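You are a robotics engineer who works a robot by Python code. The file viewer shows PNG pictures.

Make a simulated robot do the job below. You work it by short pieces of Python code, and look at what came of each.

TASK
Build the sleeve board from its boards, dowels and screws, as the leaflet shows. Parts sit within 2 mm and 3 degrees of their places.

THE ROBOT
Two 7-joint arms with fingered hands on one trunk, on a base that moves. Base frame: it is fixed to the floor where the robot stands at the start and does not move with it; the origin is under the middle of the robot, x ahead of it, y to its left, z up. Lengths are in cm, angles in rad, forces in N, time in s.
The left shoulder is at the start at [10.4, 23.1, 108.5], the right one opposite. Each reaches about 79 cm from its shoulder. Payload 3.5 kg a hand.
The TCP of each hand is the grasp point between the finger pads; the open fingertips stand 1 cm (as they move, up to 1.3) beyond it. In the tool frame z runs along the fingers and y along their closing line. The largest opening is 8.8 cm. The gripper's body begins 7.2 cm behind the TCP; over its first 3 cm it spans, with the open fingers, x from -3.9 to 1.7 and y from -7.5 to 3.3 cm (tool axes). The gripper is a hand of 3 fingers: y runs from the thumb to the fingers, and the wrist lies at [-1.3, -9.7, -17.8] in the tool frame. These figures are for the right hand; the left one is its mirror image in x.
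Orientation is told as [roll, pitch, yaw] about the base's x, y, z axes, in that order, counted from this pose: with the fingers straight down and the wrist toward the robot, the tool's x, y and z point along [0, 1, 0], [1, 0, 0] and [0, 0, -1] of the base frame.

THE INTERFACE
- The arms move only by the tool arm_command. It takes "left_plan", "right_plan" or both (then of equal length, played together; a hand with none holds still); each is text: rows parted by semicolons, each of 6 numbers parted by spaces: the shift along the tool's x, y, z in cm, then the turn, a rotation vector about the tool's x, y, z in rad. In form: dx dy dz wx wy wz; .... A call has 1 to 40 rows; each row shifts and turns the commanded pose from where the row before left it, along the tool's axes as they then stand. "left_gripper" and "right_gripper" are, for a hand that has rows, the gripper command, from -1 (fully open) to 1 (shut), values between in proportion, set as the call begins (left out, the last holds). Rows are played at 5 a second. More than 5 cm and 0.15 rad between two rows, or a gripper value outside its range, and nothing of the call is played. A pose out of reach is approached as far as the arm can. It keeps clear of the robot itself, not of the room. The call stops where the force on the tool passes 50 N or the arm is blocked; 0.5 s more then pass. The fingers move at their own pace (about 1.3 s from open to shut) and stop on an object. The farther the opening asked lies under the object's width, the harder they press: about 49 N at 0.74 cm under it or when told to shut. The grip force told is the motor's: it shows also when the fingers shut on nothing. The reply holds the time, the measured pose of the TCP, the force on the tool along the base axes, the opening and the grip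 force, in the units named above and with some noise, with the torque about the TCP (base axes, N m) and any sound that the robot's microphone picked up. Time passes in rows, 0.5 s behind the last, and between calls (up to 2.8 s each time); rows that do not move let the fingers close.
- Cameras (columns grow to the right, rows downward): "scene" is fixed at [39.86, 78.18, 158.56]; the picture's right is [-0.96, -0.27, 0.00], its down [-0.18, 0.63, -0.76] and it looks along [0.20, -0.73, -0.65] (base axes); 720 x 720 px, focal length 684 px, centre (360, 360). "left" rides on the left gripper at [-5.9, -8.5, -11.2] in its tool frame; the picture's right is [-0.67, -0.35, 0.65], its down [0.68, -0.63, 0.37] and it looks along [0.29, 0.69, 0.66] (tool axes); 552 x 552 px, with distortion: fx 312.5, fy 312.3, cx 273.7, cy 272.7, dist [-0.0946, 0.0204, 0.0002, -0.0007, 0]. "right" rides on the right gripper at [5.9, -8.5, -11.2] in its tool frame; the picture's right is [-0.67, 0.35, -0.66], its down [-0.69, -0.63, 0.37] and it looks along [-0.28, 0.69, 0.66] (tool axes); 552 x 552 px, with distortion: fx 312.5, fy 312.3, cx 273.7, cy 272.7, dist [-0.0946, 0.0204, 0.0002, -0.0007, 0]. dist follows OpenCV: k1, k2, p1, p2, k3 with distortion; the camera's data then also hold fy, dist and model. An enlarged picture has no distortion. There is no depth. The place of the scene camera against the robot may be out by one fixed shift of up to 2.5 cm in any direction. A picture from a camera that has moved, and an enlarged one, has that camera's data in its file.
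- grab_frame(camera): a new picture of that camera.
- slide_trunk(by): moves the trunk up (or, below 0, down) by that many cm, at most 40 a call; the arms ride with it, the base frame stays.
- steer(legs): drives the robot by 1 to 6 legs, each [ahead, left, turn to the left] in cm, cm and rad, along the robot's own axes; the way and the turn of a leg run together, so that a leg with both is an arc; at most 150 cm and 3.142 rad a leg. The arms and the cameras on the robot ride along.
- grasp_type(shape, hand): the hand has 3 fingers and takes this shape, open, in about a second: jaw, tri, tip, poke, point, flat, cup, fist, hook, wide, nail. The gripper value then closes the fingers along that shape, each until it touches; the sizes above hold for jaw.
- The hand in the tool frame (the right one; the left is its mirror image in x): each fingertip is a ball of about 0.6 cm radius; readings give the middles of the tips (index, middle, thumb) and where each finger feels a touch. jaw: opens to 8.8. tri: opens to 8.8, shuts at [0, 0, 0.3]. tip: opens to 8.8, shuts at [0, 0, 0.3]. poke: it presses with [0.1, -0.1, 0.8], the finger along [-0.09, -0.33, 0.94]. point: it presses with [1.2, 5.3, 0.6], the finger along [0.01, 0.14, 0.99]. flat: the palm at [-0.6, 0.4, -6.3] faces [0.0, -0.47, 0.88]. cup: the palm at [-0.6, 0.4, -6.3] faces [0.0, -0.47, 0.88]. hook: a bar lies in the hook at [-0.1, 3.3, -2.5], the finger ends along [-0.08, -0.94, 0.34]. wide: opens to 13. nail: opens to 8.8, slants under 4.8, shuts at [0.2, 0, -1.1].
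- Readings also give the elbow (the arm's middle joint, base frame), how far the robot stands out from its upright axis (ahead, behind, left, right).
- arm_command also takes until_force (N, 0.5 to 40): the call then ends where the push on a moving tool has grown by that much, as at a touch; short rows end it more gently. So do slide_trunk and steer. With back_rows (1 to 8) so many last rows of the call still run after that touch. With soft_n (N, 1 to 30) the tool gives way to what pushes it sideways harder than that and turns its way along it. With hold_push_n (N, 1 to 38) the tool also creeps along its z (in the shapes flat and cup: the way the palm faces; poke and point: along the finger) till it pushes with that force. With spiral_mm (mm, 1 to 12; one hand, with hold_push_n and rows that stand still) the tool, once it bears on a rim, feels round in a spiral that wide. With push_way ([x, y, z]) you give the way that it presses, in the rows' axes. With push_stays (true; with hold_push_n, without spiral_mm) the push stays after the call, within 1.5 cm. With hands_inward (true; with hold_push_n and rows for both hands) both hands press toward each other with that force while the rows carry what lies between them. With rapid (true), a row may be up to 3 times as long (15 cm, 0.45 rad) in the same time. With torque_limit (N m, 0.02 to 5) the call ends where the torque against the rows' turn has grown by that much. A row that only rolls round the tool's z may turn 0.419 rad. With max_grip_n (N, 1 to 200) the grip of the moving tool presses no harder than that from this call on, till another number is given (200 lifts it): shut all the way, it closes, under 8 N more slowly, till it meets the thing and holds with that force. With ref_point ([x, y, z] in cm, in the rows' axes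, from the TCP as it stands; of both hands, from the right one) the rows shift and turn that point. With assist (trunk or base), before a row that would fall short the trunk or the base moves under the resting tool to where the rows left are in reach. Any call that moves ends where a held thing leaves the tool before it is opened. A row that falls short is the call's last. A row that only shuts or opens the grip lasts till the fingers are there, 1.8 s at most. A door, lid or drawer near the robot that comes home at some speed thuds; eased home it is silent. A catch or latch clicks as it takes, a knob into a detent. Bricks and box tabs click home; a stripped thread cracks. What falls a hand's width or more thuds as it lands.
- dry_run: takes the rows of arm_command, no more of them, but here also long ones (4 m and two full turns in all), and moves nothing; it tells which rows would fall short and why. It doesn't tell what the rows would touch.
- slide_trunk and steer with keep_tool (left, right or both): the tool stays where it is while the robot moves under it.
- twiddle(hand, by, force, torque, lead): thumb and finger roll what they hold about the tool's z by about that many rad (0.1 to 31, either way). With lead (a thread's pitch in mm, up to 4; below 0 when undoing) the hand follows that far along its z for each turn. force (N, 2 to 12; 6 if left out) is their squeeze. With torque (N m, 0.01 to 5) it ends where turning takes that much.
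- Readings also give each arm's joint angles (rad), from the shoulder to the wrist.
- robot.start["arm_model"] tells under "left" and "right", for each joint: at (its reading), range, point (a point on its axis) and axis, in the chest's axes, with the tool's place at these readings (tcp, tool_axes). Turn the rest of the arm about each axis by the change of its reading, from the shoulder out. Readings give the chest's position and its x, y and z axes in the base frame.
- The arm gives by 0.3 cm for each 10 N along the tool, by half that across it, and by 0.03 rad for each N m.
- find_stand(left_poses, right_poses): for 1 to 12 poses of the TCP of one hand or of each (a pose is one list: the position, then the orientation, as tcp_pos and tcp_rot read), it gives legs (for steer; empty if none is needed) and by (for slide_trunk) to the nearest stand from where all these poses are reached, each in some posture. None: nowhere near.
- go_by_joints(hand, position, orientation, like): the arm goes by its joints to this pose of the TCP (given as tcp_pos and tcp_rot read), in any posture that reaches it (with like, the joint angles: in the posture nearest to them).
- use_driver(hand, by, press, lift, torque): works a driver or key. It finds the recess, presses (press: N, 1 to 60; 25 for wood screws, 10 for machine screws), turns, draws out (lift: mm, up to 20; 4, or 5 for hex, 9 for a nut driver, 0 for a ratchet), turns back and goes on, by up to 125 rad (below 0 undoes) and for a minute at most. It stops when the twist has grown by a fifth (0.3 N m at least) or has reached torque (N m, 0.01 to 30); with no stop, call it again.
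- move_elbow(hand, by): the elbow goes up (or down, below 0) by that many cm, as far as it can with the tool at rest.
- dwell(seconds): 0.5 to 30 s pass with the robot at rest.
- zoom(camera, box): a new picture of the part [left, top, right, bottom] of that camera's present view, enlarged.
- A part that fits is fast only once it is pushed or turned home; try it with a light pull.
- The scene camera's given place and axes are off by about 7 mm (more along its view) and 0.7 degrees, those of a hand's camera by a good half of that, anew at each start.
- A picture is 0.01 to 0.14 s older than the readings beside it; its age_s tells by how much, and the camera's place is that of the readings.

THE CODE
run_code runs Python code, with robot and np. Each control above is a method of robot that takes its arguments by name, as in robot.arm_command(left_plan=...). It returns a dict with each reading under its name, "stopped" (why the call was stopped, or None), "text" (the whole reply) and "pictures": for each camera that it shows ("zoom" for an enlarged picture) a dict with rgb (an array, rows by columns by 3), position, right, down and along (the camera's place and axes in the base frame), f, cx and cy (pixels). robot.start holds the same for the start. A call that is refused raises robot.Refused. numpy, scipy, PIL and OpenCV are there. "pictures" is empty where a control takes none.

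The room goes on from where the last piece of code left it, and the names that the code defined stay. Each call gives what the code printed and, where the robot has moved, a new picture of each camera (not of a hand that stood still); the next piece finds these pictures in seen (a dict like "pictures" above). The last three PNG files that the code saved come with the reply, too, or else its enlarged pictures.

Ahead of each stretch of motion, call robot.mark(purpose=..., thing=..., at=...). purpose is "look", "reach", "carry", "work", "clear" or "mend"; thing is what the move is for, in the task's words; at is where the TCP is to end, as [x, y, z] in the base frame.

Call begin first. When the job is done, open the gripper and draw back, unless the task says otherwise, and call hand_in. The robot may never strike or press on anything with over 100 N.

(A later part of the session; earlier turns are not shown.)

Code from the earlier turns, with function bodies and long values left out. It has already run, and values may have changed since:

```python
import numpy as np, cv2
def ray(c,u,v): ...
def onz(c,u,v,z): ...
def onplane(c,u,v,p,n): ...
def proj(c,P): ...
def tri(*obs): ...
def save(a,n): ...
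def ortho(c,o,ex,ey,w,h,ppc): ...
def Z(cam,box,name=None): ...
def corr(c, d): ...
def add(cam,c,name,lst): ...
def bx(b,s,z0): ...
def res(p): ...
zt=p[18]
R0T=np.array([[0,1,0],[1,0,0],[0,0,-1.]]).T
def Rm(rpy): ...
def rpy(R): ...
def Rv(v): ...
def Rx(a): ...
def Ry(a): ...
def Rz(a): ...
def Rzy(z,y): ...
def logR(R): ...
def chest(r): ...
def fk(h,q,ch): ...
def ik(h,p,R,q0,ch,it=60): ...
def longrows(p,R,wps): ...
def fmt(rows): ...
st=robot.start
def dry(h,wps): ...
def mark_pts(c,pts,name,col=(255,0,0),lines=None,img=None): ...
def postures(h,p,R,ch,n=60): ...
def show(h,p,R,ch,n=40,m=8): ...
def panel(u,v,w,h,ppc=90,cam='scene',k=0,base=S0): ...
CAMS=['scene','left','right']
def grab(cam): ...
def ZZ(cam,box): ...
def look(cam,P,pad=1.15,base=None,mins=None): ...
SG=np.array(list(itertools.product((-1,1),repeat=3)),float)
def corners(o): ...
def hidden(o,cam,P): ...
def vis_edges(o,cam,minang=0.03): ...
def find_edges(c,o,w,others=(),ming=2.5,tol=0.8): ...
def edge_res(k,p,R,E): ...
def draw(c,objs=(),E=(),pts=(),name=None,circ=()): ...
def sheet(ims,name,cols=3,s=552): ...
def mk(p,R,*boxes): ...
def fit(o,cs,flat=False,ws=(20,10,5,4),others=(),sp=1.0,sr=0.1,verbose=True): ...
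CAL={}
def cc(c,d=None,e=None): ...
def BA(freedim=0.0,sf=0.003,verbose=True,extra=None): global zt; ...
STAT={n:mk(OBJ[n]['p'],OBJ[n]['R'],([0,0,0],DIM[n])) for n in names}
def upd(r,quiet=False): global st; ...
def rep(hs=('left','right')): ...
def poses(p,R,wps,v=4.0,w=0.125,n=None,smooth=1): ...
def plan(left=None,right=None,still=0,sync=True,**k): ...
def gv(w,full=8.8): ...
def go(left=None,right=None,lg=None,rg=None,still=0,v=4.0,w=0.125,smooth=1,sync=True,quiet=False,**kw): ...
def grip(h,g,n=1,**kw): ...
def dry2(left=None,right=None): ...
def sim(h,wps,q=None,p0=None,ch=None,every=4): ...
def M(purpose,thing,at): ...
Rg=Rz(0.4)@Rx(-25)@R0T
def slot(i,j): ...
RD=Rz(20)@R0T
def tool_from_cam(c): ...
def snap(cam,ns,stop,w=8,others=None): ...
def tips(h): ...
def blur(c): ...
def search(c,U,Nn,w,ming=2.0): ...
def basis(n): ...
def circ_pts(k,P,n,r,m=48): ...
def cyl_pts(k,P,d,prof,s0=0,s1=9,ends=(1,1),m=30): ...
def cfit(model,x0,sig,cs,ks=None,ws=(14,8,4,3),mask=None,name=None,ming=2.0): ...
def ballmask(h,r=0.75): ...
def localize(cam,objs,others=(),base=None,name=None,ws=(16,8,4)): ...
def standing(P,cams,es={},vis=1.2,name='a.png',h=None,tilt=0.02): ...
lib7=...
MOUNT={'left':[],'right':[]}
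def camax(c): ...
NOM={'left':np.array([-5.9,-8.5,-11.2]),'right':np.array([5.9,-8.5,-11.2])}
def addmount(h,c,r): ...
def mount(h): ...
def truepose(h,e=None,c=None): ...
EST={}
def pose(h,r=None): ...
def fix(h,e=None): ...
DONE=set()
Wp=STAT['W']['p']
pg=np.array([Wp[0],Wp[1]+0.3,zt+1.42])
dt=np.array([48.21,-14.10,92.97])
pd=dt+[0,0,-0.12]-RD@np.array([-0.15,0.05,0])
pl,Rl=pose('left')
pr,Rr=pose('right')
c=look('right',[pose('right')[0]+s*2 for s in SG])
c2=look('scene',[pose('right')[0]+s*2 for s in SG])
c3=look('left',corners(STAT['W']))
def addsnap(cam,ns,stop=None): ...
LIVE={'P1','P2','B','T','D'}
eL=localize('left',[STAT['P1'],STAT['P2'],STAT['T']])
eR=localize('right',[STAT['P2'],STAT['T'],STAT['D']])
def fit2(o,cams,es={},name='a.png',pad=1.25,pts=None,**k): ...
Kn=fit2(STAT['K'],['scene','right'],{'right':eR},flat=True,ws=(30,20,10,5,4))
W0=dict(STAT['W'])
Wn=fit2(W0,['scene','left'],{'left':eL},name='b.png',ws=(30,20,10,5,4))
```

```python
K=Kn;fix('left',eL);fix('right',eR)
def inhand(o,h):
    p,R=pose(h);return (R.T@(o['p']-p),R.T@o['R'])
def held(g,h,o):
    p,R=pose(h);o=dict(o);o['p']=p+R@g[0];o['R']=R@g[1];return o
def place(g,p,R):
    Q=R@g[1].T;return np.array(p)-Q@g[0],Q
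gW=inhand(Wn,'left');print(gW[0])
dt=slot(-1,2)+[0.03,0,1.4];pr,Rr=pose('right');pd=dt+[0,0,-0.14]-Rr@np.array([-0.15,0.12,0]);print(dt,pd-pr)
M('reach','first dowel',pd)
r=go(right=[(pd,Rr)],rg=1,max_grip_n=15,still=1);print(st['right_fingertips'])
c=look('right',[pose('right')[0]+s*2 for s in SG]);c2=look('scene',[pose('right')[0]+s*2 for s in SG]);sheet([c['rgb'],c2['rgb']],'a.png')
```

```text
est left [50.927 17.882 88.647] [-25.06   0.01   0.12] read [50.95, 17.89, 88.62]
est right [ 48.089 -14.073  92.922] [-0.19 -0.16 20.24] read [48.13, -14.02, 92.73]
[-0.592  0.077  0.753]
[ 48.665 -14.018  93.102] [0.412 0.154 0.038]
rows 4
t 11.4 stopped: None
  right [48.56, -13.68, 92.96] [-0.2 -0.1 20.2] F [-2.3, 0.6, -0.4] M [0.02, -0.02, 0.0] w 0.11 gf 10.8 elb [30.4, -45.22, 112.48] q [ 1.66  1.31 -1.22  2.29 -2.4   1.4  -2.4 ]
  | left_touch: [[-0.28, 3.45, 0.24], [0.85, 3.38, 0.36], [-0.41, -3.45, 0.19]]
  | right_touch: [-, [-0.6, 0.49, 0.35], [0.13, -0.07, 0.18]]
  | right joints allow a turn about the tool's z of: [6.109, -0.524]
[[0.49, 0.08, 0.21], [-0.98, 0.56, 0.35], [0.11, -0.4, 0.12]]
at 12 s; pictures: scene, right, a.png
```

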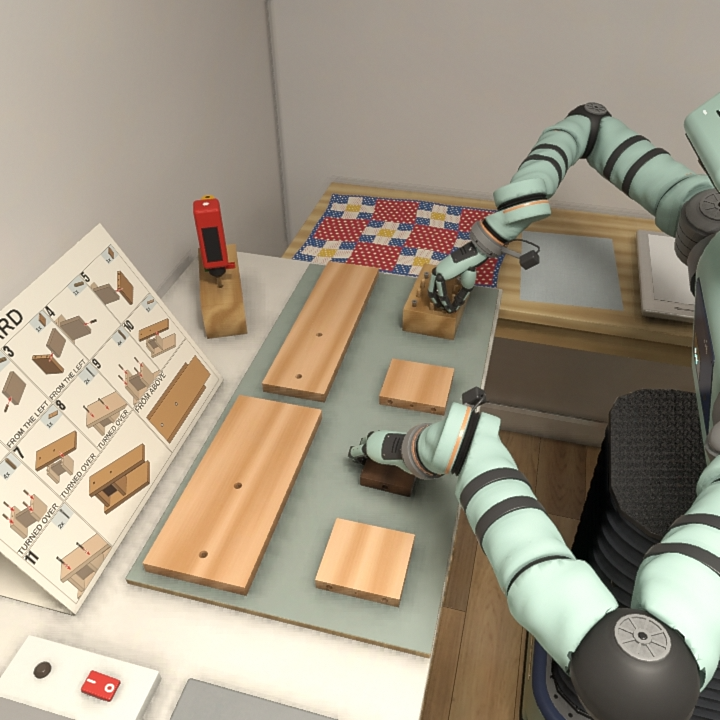

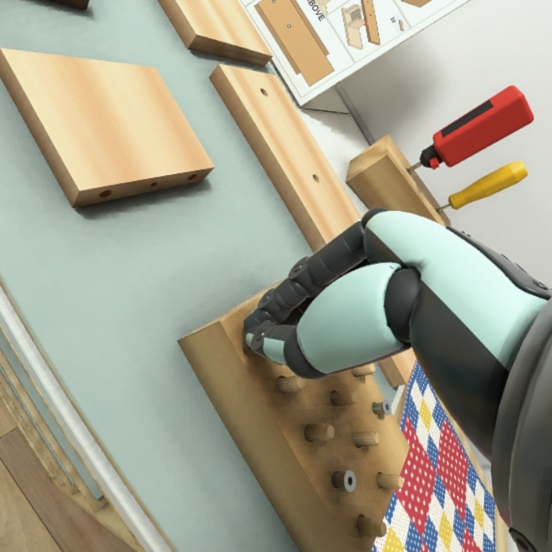

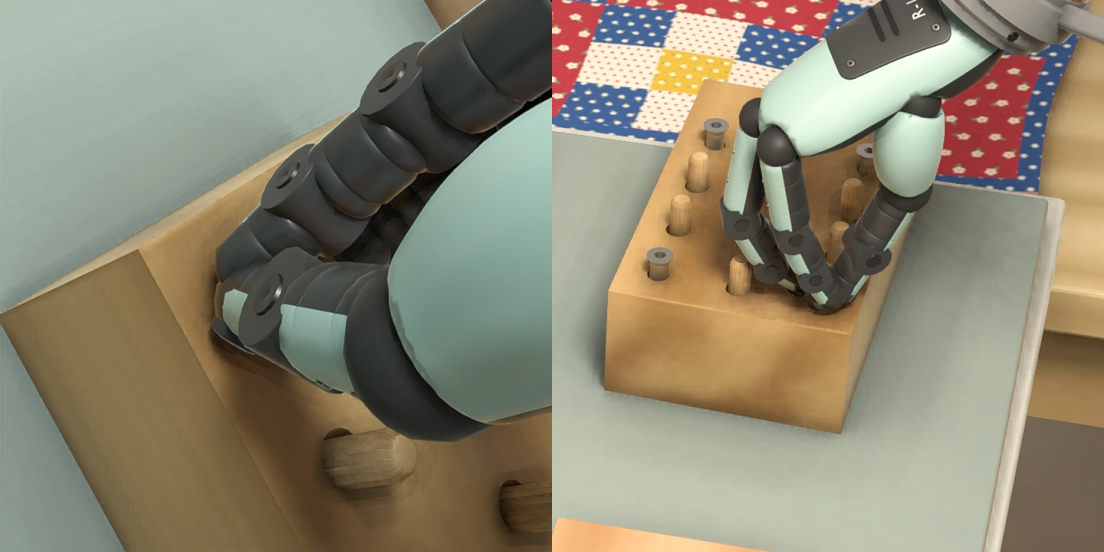

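```python
p=pose('right')[0]
c=look('right',[p+s*0.8 for s in SG],mins=60);c2=look('scene',[p+s*1.5 for s in SG],mins=50);sheet([draw(c,pts=[dt,dt-[0,0,1.4]]),draw(c2,pts=[dt,dt-[0,0,1.4]])],'a.png',2,720)
print(r['text'])
```

```text
clock: 11.4
left_tcp_pos: [50.98, 17.88, 88.63]
left_tcp_rot: [-0.437, -0.001, 0.002]
left_contact_force: [-1.0, -0.5, -1.0]
left_ft_torque: [0.01, -0.02, -0.02]
left_grip_width: 6.02
left_gripper_force: 48.8
left_shape: jaw
left_fingertips: [[-0.22, 3.72, 0.32], [0.91, 3.64, 0.23], [-0.4, -3.82, 0.19]]
left_touch: [[-0.28, 3.45, 0.24], [0.85, 3.38, 0.36], [-0.41, -3.45, 0.19]]
left_joint angles: [1.243, 1.47, -1.042, 2.243, 1.278, -0.977, 1.721]
left_elbow: [24.54, 50.4, 108.17]
right_tcp_pos: [48.56, -13.68, 92.96]
right_tcp_rot: [-0.004, -0.002, 0.353]
right_contact_force: [-2.3, 0.6, -0.4]
right_ft_torque: [0.02, -0.02, 0.0]
right_grip_width: 0.11
right_gripper_force: 10.8
right_shape: jaw
right_fingertips: [[0.49, 0.08, 0.21], [-0.98, 0.56, 0.35], [0.11, -0.4, 0.12]]
right_touch: [-, [-0.6, 0.49, 0.35], [0.13, -0.07, 0.18]]
right_joint angles: [1.658, 1.306, -1.223, 2.29, -2.405, 1.405, -2.403]
right_elbow: [30.4, -45.22, 112.48]
right joints allow a turn about the tool's z of: [6.109, -0.524]
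trunk travel left (down, up): [-15.0, 30.4]
robot x, y, heading: [0.19, -0.13, -0.002]
stands out: [57.0, 23.4, 56.8, 52.0]
chest position: [4.72, -0.03, 106.67]
chest axes: [[0.9695, -0.0001, -0.2453], [0.0, 1.0, -0.0003], [0.2453, 0.0003, 0.9695]]
at 12 s; pictures: a.png
```

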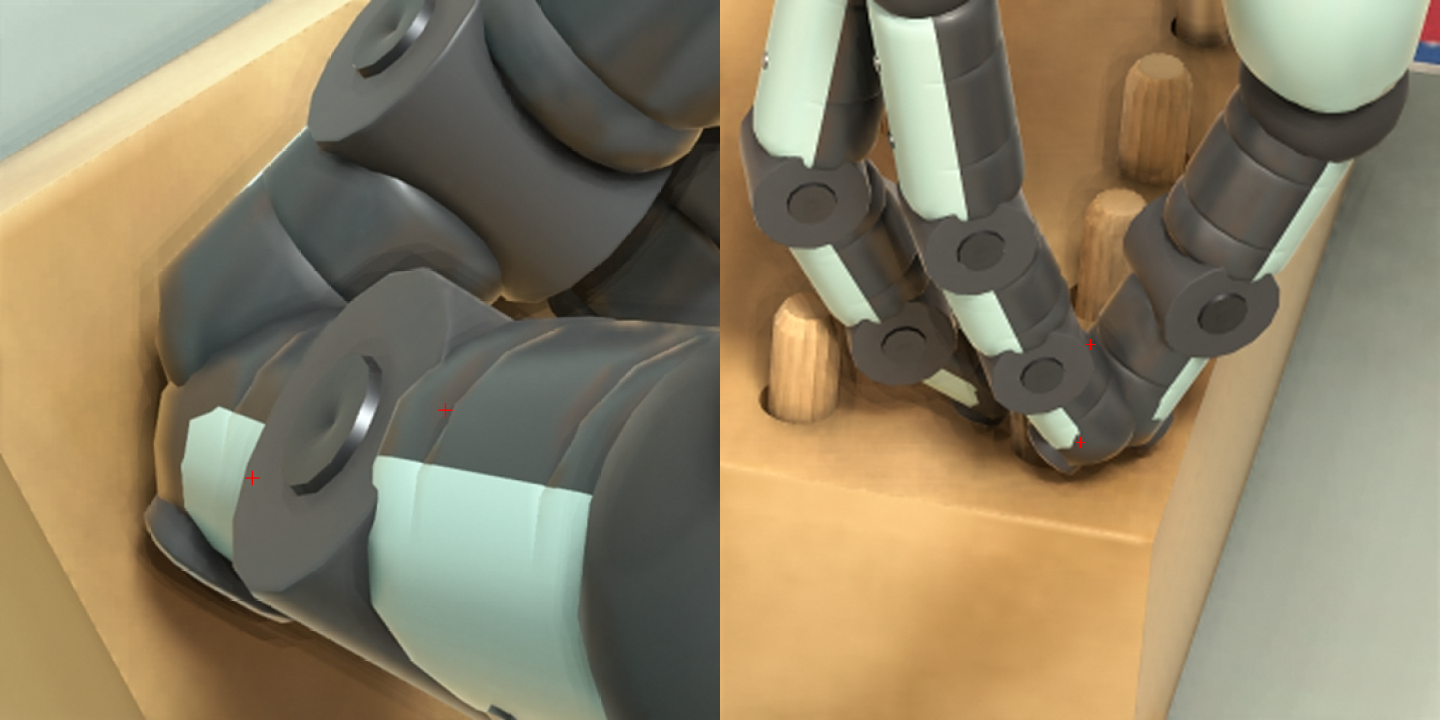

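```python
pr,Rr=pose('right');M('carry','first dowel',pr+[0,0,1])
r=go(right=[(pr+[-0.1,0,1.1],Rr,0.6)]);print(st['right_fingertips'],st['left_fingertips'])
p=pose('right')[0]-[0,0,0.8]
c=look('right',[p+s*1 for s in SG],mins=60);c2=look('scene',[p+s*1.8 for s in SG],mins=50);sheet([c['rgb'],c2['rgb']],'a.png',2,720)
```

```text
rows 4
t 13.3 stopped: None
  right [48.48, -13.86, 93.99] [-0.2 -0.1 20.2] F [-0.7, -0.1, -0.1] M [0.0, -0.01, 0.03] w 0.0 gf 15.0 elb [30.26, -45.59, 113.0] q [ 1.68  1.32 -1.21  2.29 -2.37  1.42 -2.42]
  | left_touch: [[-0.55, 3.53, 0.37], [0.69, 3.52, 0.32], [0.3, -3.57, 0.16]]
  | right joints allow a turn about the tool's z of: [6.109, -0.349]
[[0.22, -0.23, 0.19], [-0.89, 0.24, 0.14], [-0.14, 0.0, 0.08]] [[-0.62, 3.73, 0.37], [0.71, 3.8, 0.26], [0.35, -3.78, 0.15]]
at 14 s; pictures: scene, right, a.png
```

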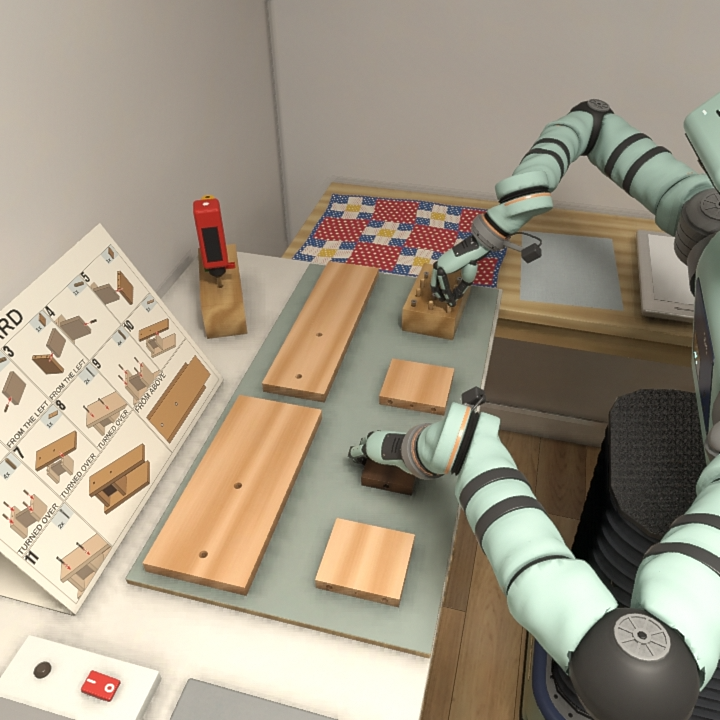

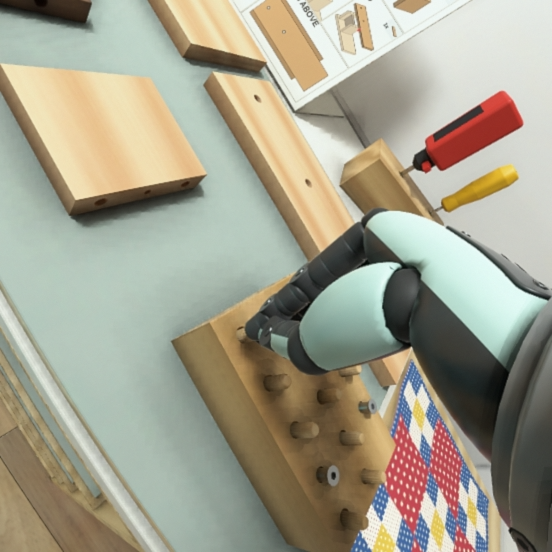

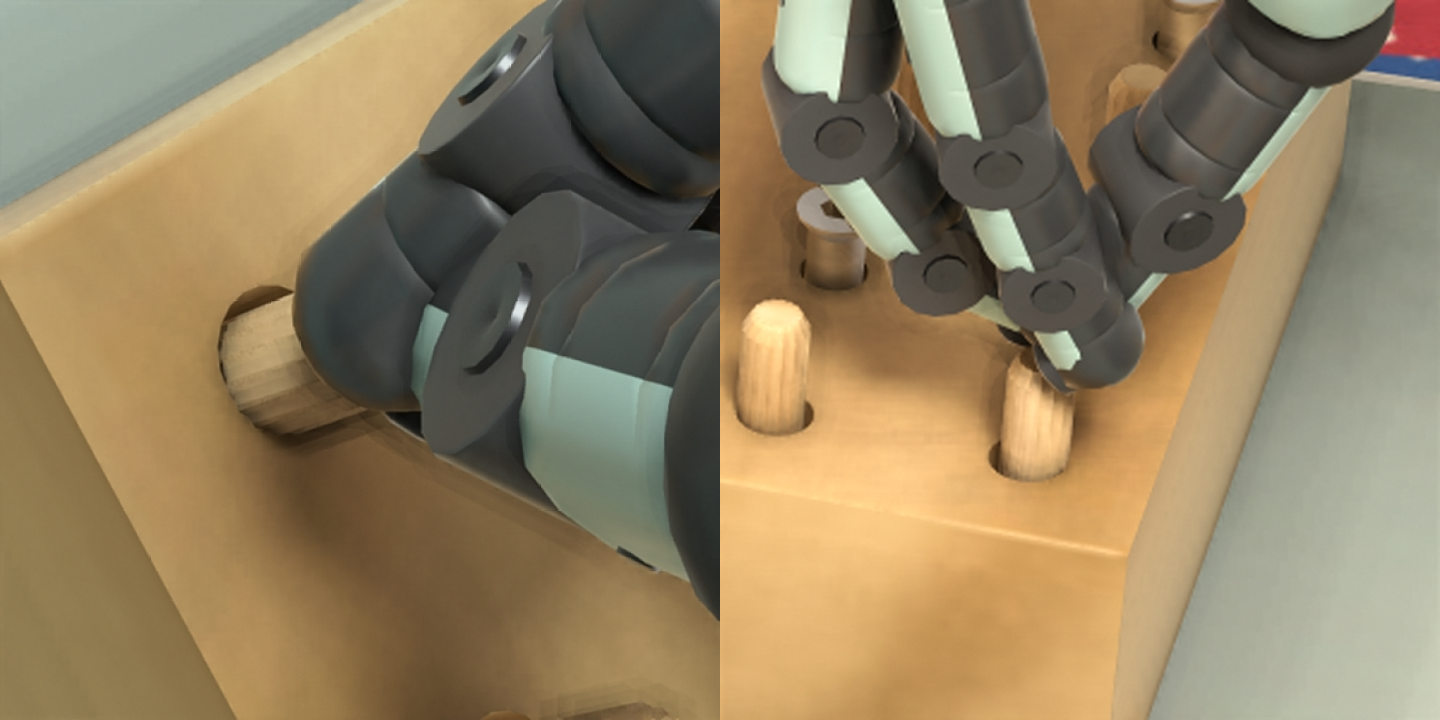

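```python
pr,Rr=pose('right');pl,Rl=pose('left')
RWs=Rz(-90)@Rx(90)   # web standing: width along y, thickness along x
gW=(gW[0]*[0.5,1,1],Rg.T@Rz(0))
pf,Rf=place(gW,[55,14,zt+4.5+1.5],RWs);print(pf,np.degrees(rpy(Rf)))
M('carry','dark web board',pf)
wl=[(pl+[0,0,4],Rl,2),(pl+[1,-1,8],Rl@Rv(0.3*logR(Rl.T@Rf))),(pf+[0,0,2.5],Rf),(pf,Rf,1.5)]
rows=plan(left=wl);n=len(rows['left']);rr=longrows(pr,Rr,poses(pr,Rr,[(pr+[0,0,2.5],Rr,1.0)]));rr+=[np.zeros(6)]*(n-len(rr))
r=upd(robot.arm_command(left_plan=fmt(rows['left']),right_plan=fmt(rr),max_grip_n=20));print(st['left_fingertips'])
M('mend','first dowel',pr+[0,0,2.5])
r=upd(robot.grasp_type(shape='tip',hand='right'));print(st['right_fingertips'],st['left_fingertips'])
```

```text
[54.442 14.081 93.695] [ 65.   -0.4 -90. ]
t 19.0 stopped: None
  left [54.35, 14.08, 93.67] [ 65.1  -0.3 -90. ] F [-0.1, 0.1, -1.1] M [0.0, 0.02, 0.04] w 6.07 gf 20.3 elb [26.2, 49.18, 107.18] q [ 1.27  1.41 -1.13  2.33  0.46 -0.64  0.18]
  right [48.31, -13.75, 96.47] [-0.2 -0.1 20.2] F [0.6, -1.1, 0.9] M [0.01, 0.01, 0.04] w 0.0 gf 19.9 elb [30.13, -45.59, 114.14] q [ 1.73  1.33 -1.18  2.28 -2.3   1.45 -2.46]
  | left_touch: [[-0.49, 3.49, 0.34], [0.89, 3.47, 0.28], [-0.03, -3.5, 0.22]]
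  | left joints allow a turn about the tool's z of: [4.887, -2.269]
  | right joints allow a turn about the tool's z of: [6.109, -0.349]
[[-0.56, 3.7, 0.27], [0.91, 3.84, 0.28], [0.03, -3.91, 0.15]]
t 19.9 stopped: None
  left [54.35, 14.08, 93.68] [ 65.1  -0.3 -90. ] F [-0.2, -0.4, -1.0] M [0.03, -0.02, 0.03] w 6.07 gf 20.1 elb [26.2, 49.18, 107.18] q [ 1.27  1.41 -1.13  2.33  0.46 -0.64  0.18]
  right [48.31, -13.75, 96.46] [-0.2 -0.1 20.2] F [-0.4, 0.1, 0.1] M [0.02, -0.01, 0.0] w 7.93 gf 0.2 elb [30.13, -45.59, 114.14] q [ 1.73  1.33 -1.18  2.28 -2.3   1.45 -2.46]
  | left_touch: [[-0.46, 3.54, 0.29], [0.86, 3.52, 0.29], [0.03, -3.5, 0.23]]
[[0.19, 4.39, 0.4], [-0.76, -0.3, -3.61], [-0.13, -4.36, 0.23]] [[-0.56, 3.7, 0.27], [0.91, 3.84, 0.28], [0.03, -3.91, 0.15]]
at 20 s; pictures: scene, right, left
```

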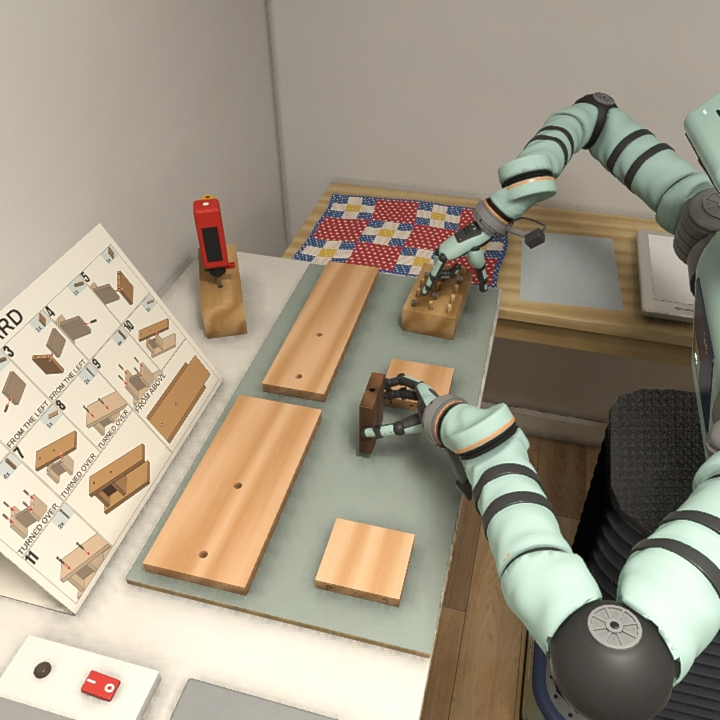

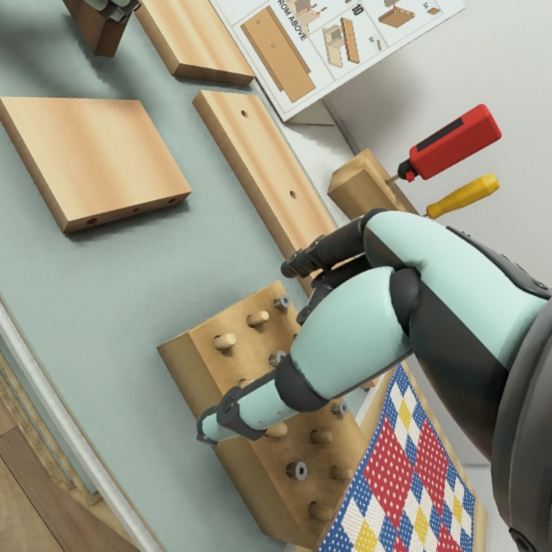

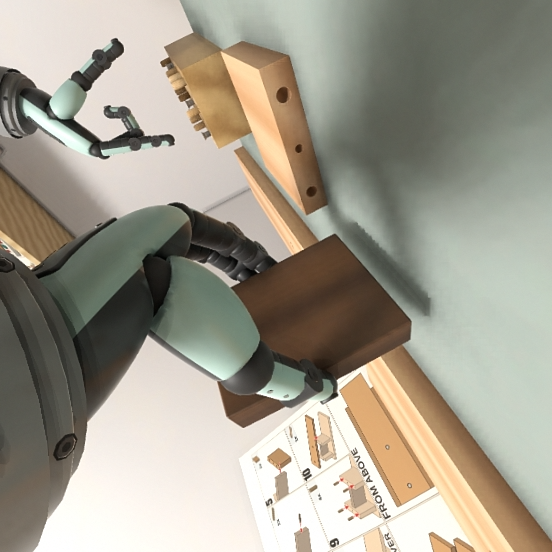

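```python
STAT['K1']=dict(Kn);LIVE={'P1','P2','B','T','D','K1'}
Kn=fit2(Kn,['scene'],flat=True,ws=(20,10,5,4));STAT['K1']=dict(Kn)
ims=addsnap('scene',['K1'])+addsnap('left',['P2','K1','B'])+addsnap('right',['P2','K1','T','D'])
sheet(ims,'a.png',4,420)
O=BA(0.03,0.0005,extra=lambda x:[(x[21]-87.12)/0.08]);K=STAT['K1']
eL=localize('left',[STAT['P2'],STAT['K1'],STAT['B']]);eR=localize('right',[STAT['P2'],STAT['T'],STAT['K1']])
fix('left',eL);fix('right',eR)
Wn=fit2(held(gW,'left',Wn),['scene','left'],{'left':eL},name='b.png',ws=(30,20,10,5,4))
print(np.degrees(logR(Wn['R']@RWs.T)))
```

```text
fit p [ 51.807 -20.018  89.402] d [0.276 0.051 0.   ] drot deg [ 0.    0.   -1.89] edges [9] med px [0.09] sd [0.009 0.022 0.   ] [0.   0.   0.08]
scene [ 0.884 -0.238 -1.346] [ 5.6  2.6 10.4  0. ] sd [0.121 0.072 0.128] [0.5 1.2 1.1 0.5]
left [-0.039  0.29  -0.659] [-8.7 -0.5  0.1  0. ] sd [0.07  0.064 0.094] [1.3 1.1 1.3 0.4]
right [0.091 0.059 0.158] [-4.3 -1.3 -2.7  0.2] sd [0.075 0.077 0.104] [1.4 1.2 1.4 0.5]
zt 87.115 0.064 med px 0.10570596565747259 cost 233.16838112565588
B [69.811 26.012 88.012] [0.   0.   0.48] [13.009 29.996  1.796]
D [ 90.108 -13.528  89.403] [ 0.    0.   26.81] [ 6.997 18.999  6.995]
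K [ 51.192 -20.15   89.407] [0.  0.  0.5] [ 9.005 15.012  4.586]
K1 [ 51.725 -20.082  89.413] [ 0.    0.   -2.86] [ 8.997 15.002  4.596]
P1 [50.736 33.359 88.003] [0.   0.   0.48] [9.985 8.982 1.776]
P2 [51.004  1.357 88.005] [0.   0.   0.48] [9.978 8.989 1.78 ]
T [ 69.291 -10.286  88.016] [0.   0.   0.64] [10.011 36.012  1.803]
W [50.875 17.365 87.998] [0.   0.   0.45] [6.925 8.941 1.767]
stop errs [0.061 0.09  0.062 0.002 0.001 0.002]
loc left [-0.021  0.037 -0.116] [ 0.1  0.  -0.1] edges [9, 8, 4] med 0.11
loc right [ 0.06   0.058 -0.04 ] [ 0.3 -0.3  0.9] edges [8, 5, 5] med 0.26
est left [54.449 14.078 93.673] [ 65.    -0.27 -89.83] read [54.35, 14.08, 93.68]
est right [ 48.363 -13.899  96.442] [-0.08 -0.1  20.26] read [48.31, -13.75, 96.46]
fit p [55.032 13.978 93.15 ] d [ 0.025 -0.022  0.063] drot deg [-0.76 -1.2   0.53] edges [9, 6] med px [0.3, 0.31] sd [0.009 0.016 0.015] [0.2  0.13 0.16]
[-0.63  -1.201  0.7  ]
at 39 s; pictures: a.png, b.png
```

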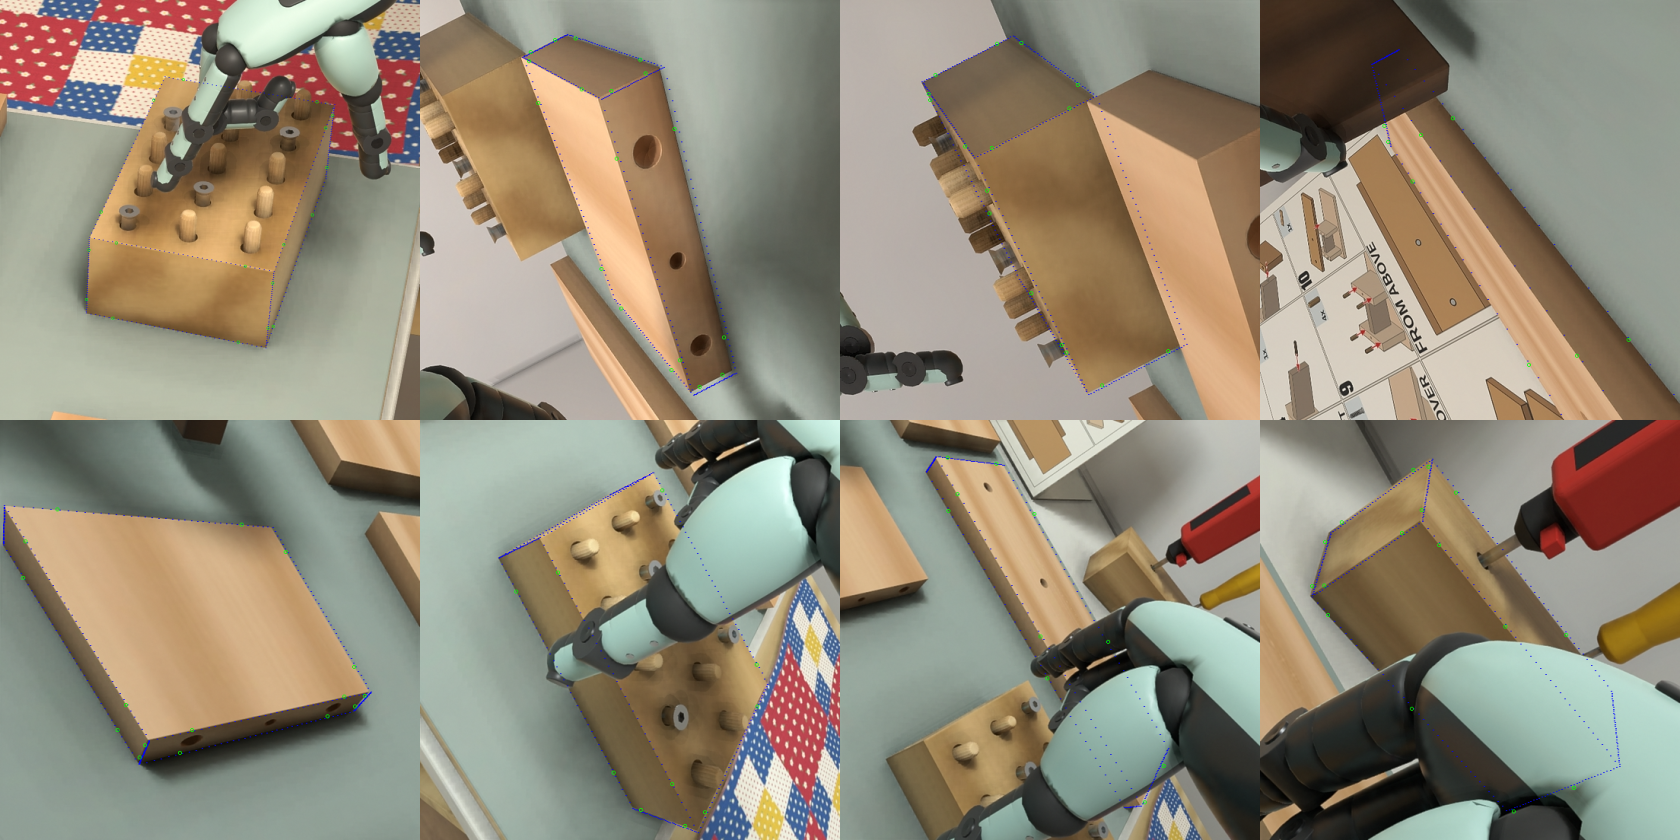

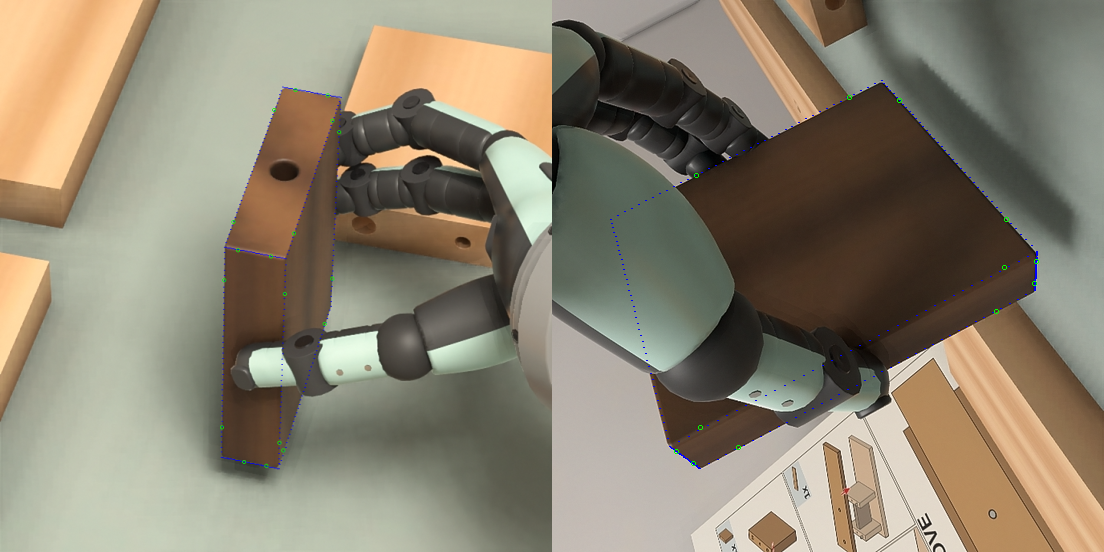

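```python
gW=inhand(Wn,'left')
x=standing(slot(-1,2)+[0,0,1.4],['scene','right'],{'right':eR},name='a.png',tilt=0.05);print(slot(-1,2))
pr,Rr=pose('right');pl,Rl=pose('left')
pf,Rf=place(gW,[55,14,zt+4.48-0.03],RWs)
dt=x[:3]+np.array([x[3],x[4],0])*0.5;pd=dt+[0,0,-0.2]-Rr@np.array([0.03,0,0])
print(pf-pl,pd-pr)
M('carry','dark web board',pf)
r=go(left=[(pf+[0,0,0.6],Rf),(pf,Rf,0.2)],right=[(pd+[0,0,2.6],Rr,0.3),(pd+[0,0,1.6],Rr,0.5)],rg=gv(1.5,7.9),v=1.0,until_force=4)
print(st['right_fingertips'],st['left_fingertips'])
```

```text
dowel top [ 48.992 -14.049  93.082  -0.058   0.015] [(56, 74), (60, 74)]
[ 49.028 -13.939  91.713]
[-0.019  0.023 -1.572] [ 0.61  -0.171 -3.561]
rows 8
t 45.2 stopped: None
  left [54.49, 14.1, 92.15] [ 64.1   0.5 -90.9] F [-1.0, 0.3, -0.3] M [-0.04, 0.02, 0.02] w 6.07 gf 19.6 elb [26.11, 49.06, 106.9] q [ 1.25  1.4  -1.16  2.31  0.45 -0.6   0.14]
  right [49.1, -14.0, 94.43] [-0.2 -0.1 20.2] F [0.0, -0.5, -0.4] M [0.0, 0.02, 0.02] w 1.35 gf 0.0 elb [30.18, -45.48, 112.96] q [ 1.69  1.32 -1.2   2.26 -2.35  1.41 -2.45]
  | left_touch: [[-0.55, 3.44, 0.4], [0.87, 3.48, 0.19], [0.02, -3.61, 0.18]]
  | left joints allow a turn about the tool's z of: [4.887, -2.269]
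  | right joints allow a turn about the tool's z of: [6.109, -0.349]
[[0.03, 1.37, 0.37], [-0.63, -0.34, -3.97], [0.0, -1.48, 0.28]] [[-0.55, 3.7, 0.35], [0.94, 3.73, 0.18], [0.03, -3.91, 0.15]]
at 45 s; pictures: scene, right, left, a.png
```

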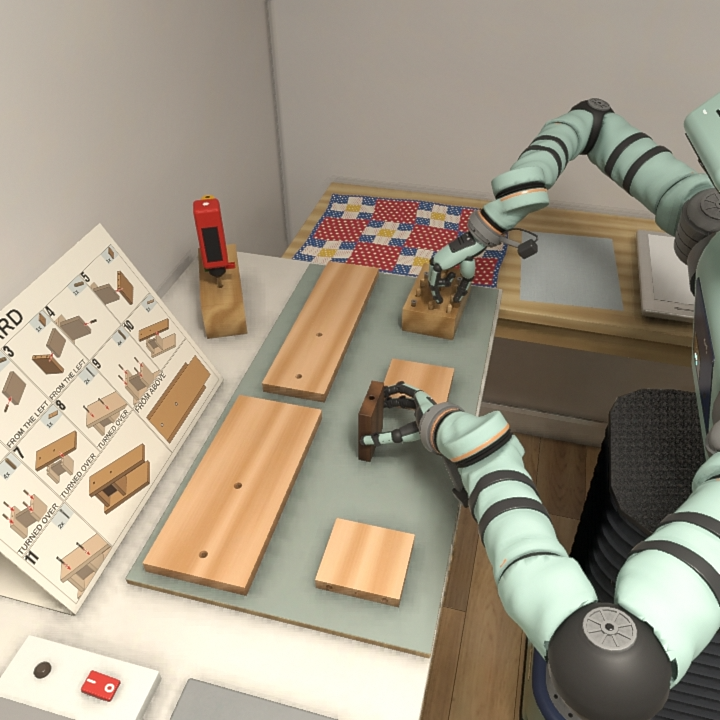

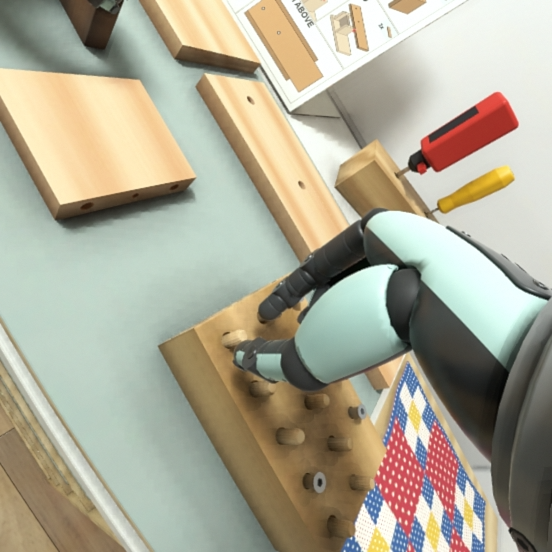

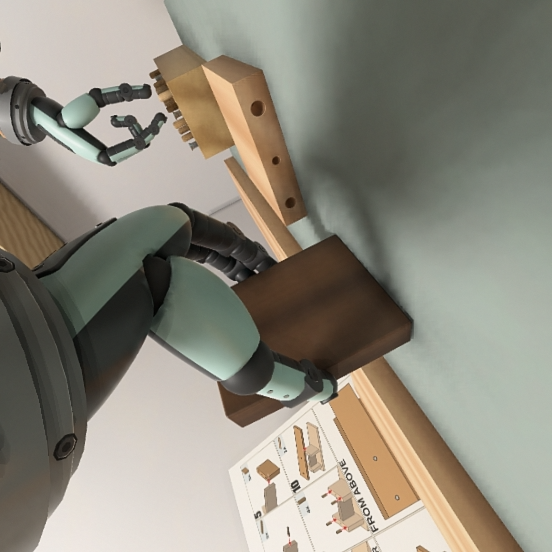

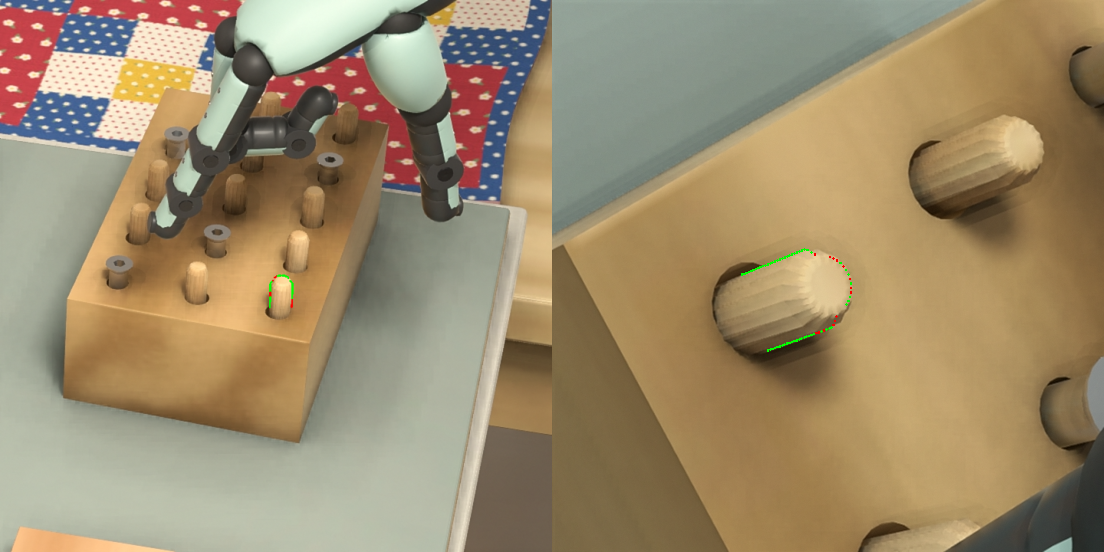

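```python
eL=localize('left',[STAT['P2'],STAT['K1'],STAT['B']]);eR=localize('right',[STAT['P2'],STAT['T'],STAT['K1']])
fix('left',eL);fix('right',eR)
def withe(es,fn):
    keep={h:CAL[h].copy() for h in es}
    for h,e in es.items(): CAL[h]=CAL[h]+np.r_[e,0]
    try: return fn()
    finally: CAL.update(keep)
def tipview(h,cams,extra=[],circ=[],r=1.2,name='a.png',idx=(0,2)):
    ims=[];T=tips(h)[list(idx)]
    for cam in cams:
        c=look(cam,np.concatenate([np.array(list(T)+list(extra))+s*r*.7 for s in SG]),mins=50);k=cc(c)
        ims.append(draw(c,pts=list(T)+list(extra),circ=[(t,(t-k['position'])/np.linalg.norm(t-k['position']),0.6) for t in T]+list(circ)))
    sheet(ims,name)
withe({'left':eL,'right':eR},lambda:tipview('right',['scene','right','left'],[dt],[(dt-[0,0,.15],[0,0,1],.4)]))
p,R=pose('right');print('dowel top in tool',R.T@(dt-p))
```

```text
loc left [ 0.078 -0.008  0.044] [-1.3  1.4 -1.4] edges [9, 4, 3] med 0.14
loc right [ 0.093  0.172 -0.117] [-0.  -3.2  1.7] edges [8, 5, 4] med 0.3
est left [54.531 14.155 92.165] [ 64.11   0.54 -90.86] read [54.49, 14.1, 92.15]
est right [ 49.109 -14.049  94.441] [-0.06 -0.08 20.26] read [49.1, -14.0, 94.43]
dowel top in tool [ 0.059 -0.137  1.359]
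at 45 s; pictures: a.png
```

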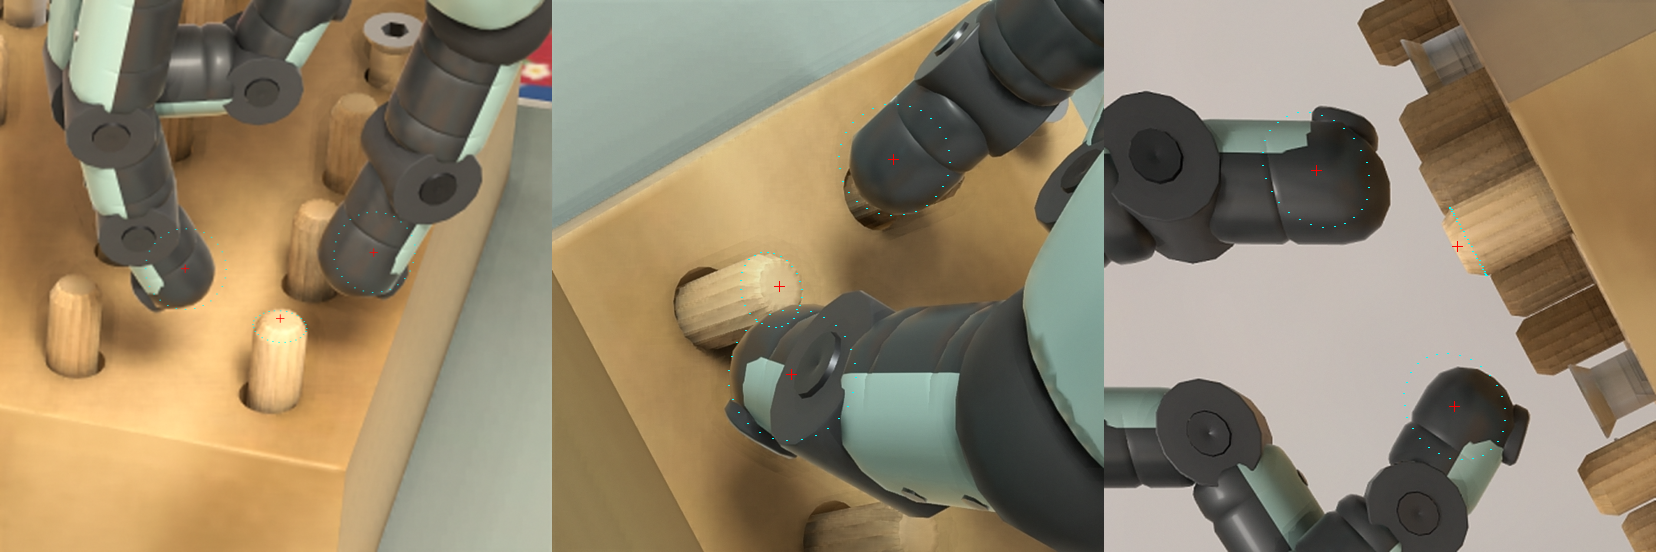

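```python
p,R=pose('right');pd=p+R@np.array([0.04,-0.17,1.53])
M('reach','first dowel',pd)
r=go(right=[(p+R@np.array([0.04,-0.17,0.4]),R),(pd,R)],v=0.6,until_force=4,quiet=True)
r=grip('right',1,max_grip_n=12)
p=pose('right')[0]
sheet([look(c,[p+s*1.5 for s in SG],mins=50)['rgb'] for c in CAMS],'a.png')
```

```text
t 48.1 stopped: None
  right [48.91, -13.89, 92.97] [-0.2 -0.1 20.2] F [0.5, 0.2, -0.1] M [-0.01, -0.03, 0.03] w 0.24 gf 11.7 elb [30.74, -45.44, 112.5] q [ 1.66  1.31 -1.22  2.28 -2.4   1.4  -2.42]
  | left_touch: [[-0.53, 3.52, 0.37], [0.95, 3.45, 0.32], [0.06, -3.56, 0.26]]
  | right_touch: [[0.01, 0.47, 0.24], -, [0.0, -0.31, 0.37]]
  | right joints allow a turn about the tool's z of: [6.109, -0.349]
  tips [[0.1, 0.85, 0.32], [-0.7, -0.33, -4.49], [-0.12, -0.69, 0.19]]
at 49 s; pictures: scene, right, a.png
```

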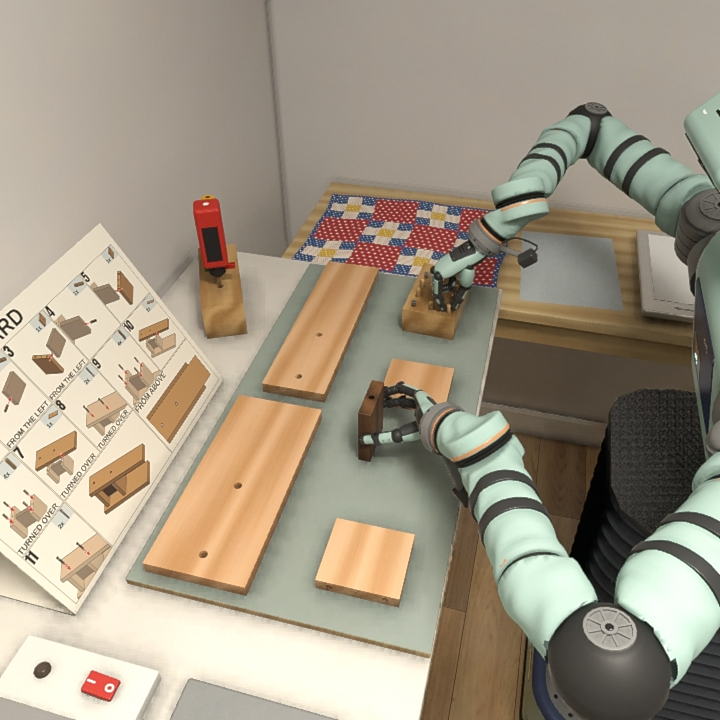

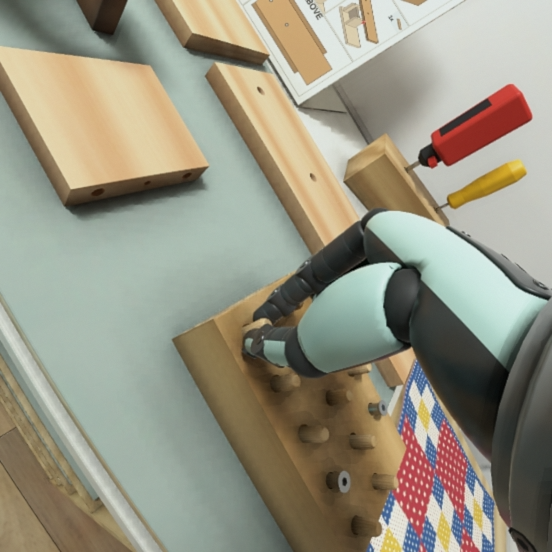

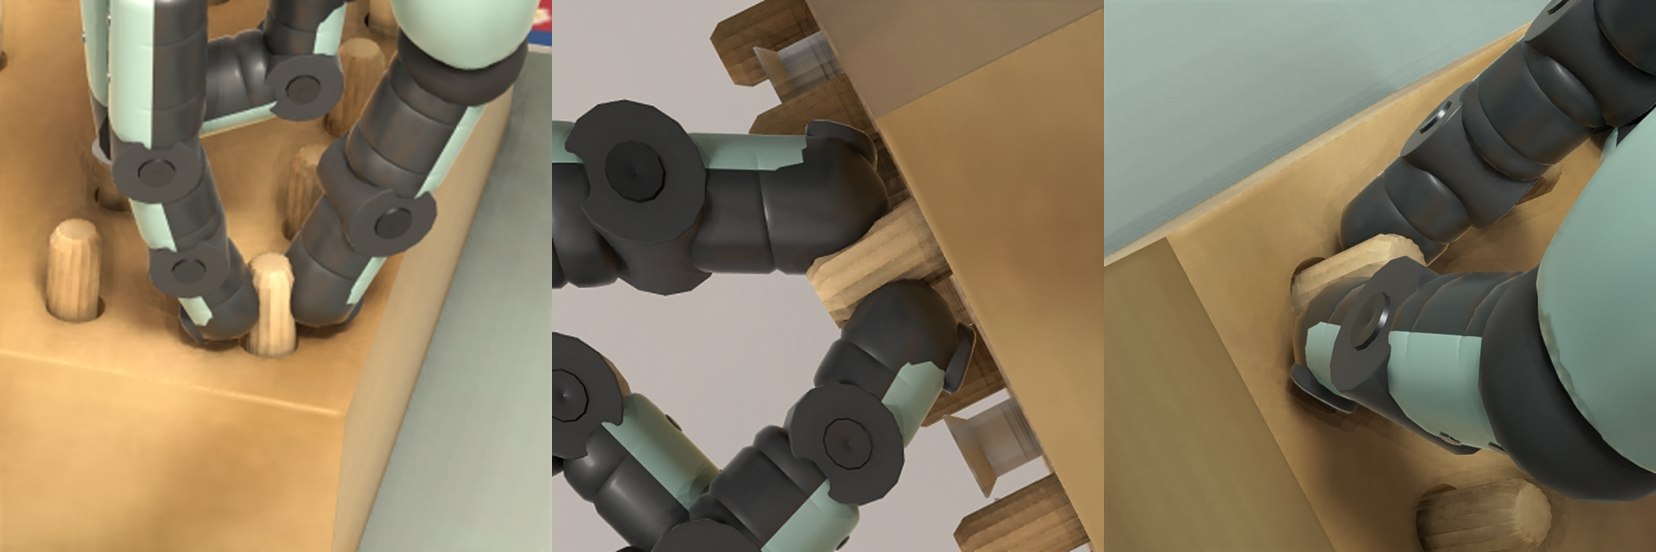

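```python
Wn=fit2(held(gW,'left',Wn),['scene','left'],{'left':eL},name='b.png',ws=(10,5,4));print(np.degrees(logR(Wn['R']@RWs.T)))
hole=Wn['p']+Wn['R']@[0,4.48,0];print(hole)
p,R=pose('right');RI=Rz(40)@R0T;ph=hole+[0,0,3.7]
wr=[(p+[0,0,2.6],R,0.9),(p+[0.5,2,8],R),(ph+[-0.5,-4,2],RI),(ph+[0,0,0.8],RI,2),(ph,RI,1)]
t=dry2(right=wr);print(t)
if t.startswith('every'):
    M('carry','first dowel',ph);r=go(right=wr);print(st['right_fingertips'])
    sheet([look(c,[hole+[0,0,1.8]+s*2 for s in SG],mins=50)['rgb'] for c in CAMS],'a.png')
```

```text
fit p [55.135 14.081 91.677] d [0.072 0.106 0.041] drot deg [ 1.64  0.51 -0.43] edges [9, 5] med px [0.45, 0.42] sd [0.012 0.018 0.017] [0.21 0.17 0.19]
[ 1.742  0.2   -0.778]
[55.15  13.945 96.155]
every row is in reach
right fingertips at the last pose, as now bent (base frame): [[55.6, 14.5, 99.5], [55.3, 13.1, 104.7], [54.6, 13.3, 99.7]]
rows 15
t 51.0 stopped: stopped in row 9 (right hand): the held thing left the tool; the commanded pose is now the measured one
  right [50.81, -5.62, 101.15] [ 0.   0.2 26.2] F [0.0, -0.3, -0.5] M [0.02, 0.02, -0.02] w 0.0 gf 9.7 elb [35.39, -38.33, 116.17] q [ 1.92  1.06 -1.19  2.03 -2.23  1.53 -2.57]
  | left_touch: [[-0.5, 3.45, 0.38], [0.93, 3.4, 0.32], [-0.07, -3.54, 0.21]]
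  | right joints allow a turn about the tool's z of: [6.109, -0.349]
  | heard: thud
  | stopped in row 9 (right hand): the held thing left the tool; the commanded pose is now the measured one
[[0.15, 0.42, 0.4], [-0.67, -0.26, -4.04], [-0.31, -0.38, 0.26]]
at 51 s; pictures: scene, right, b.png, a.png
```

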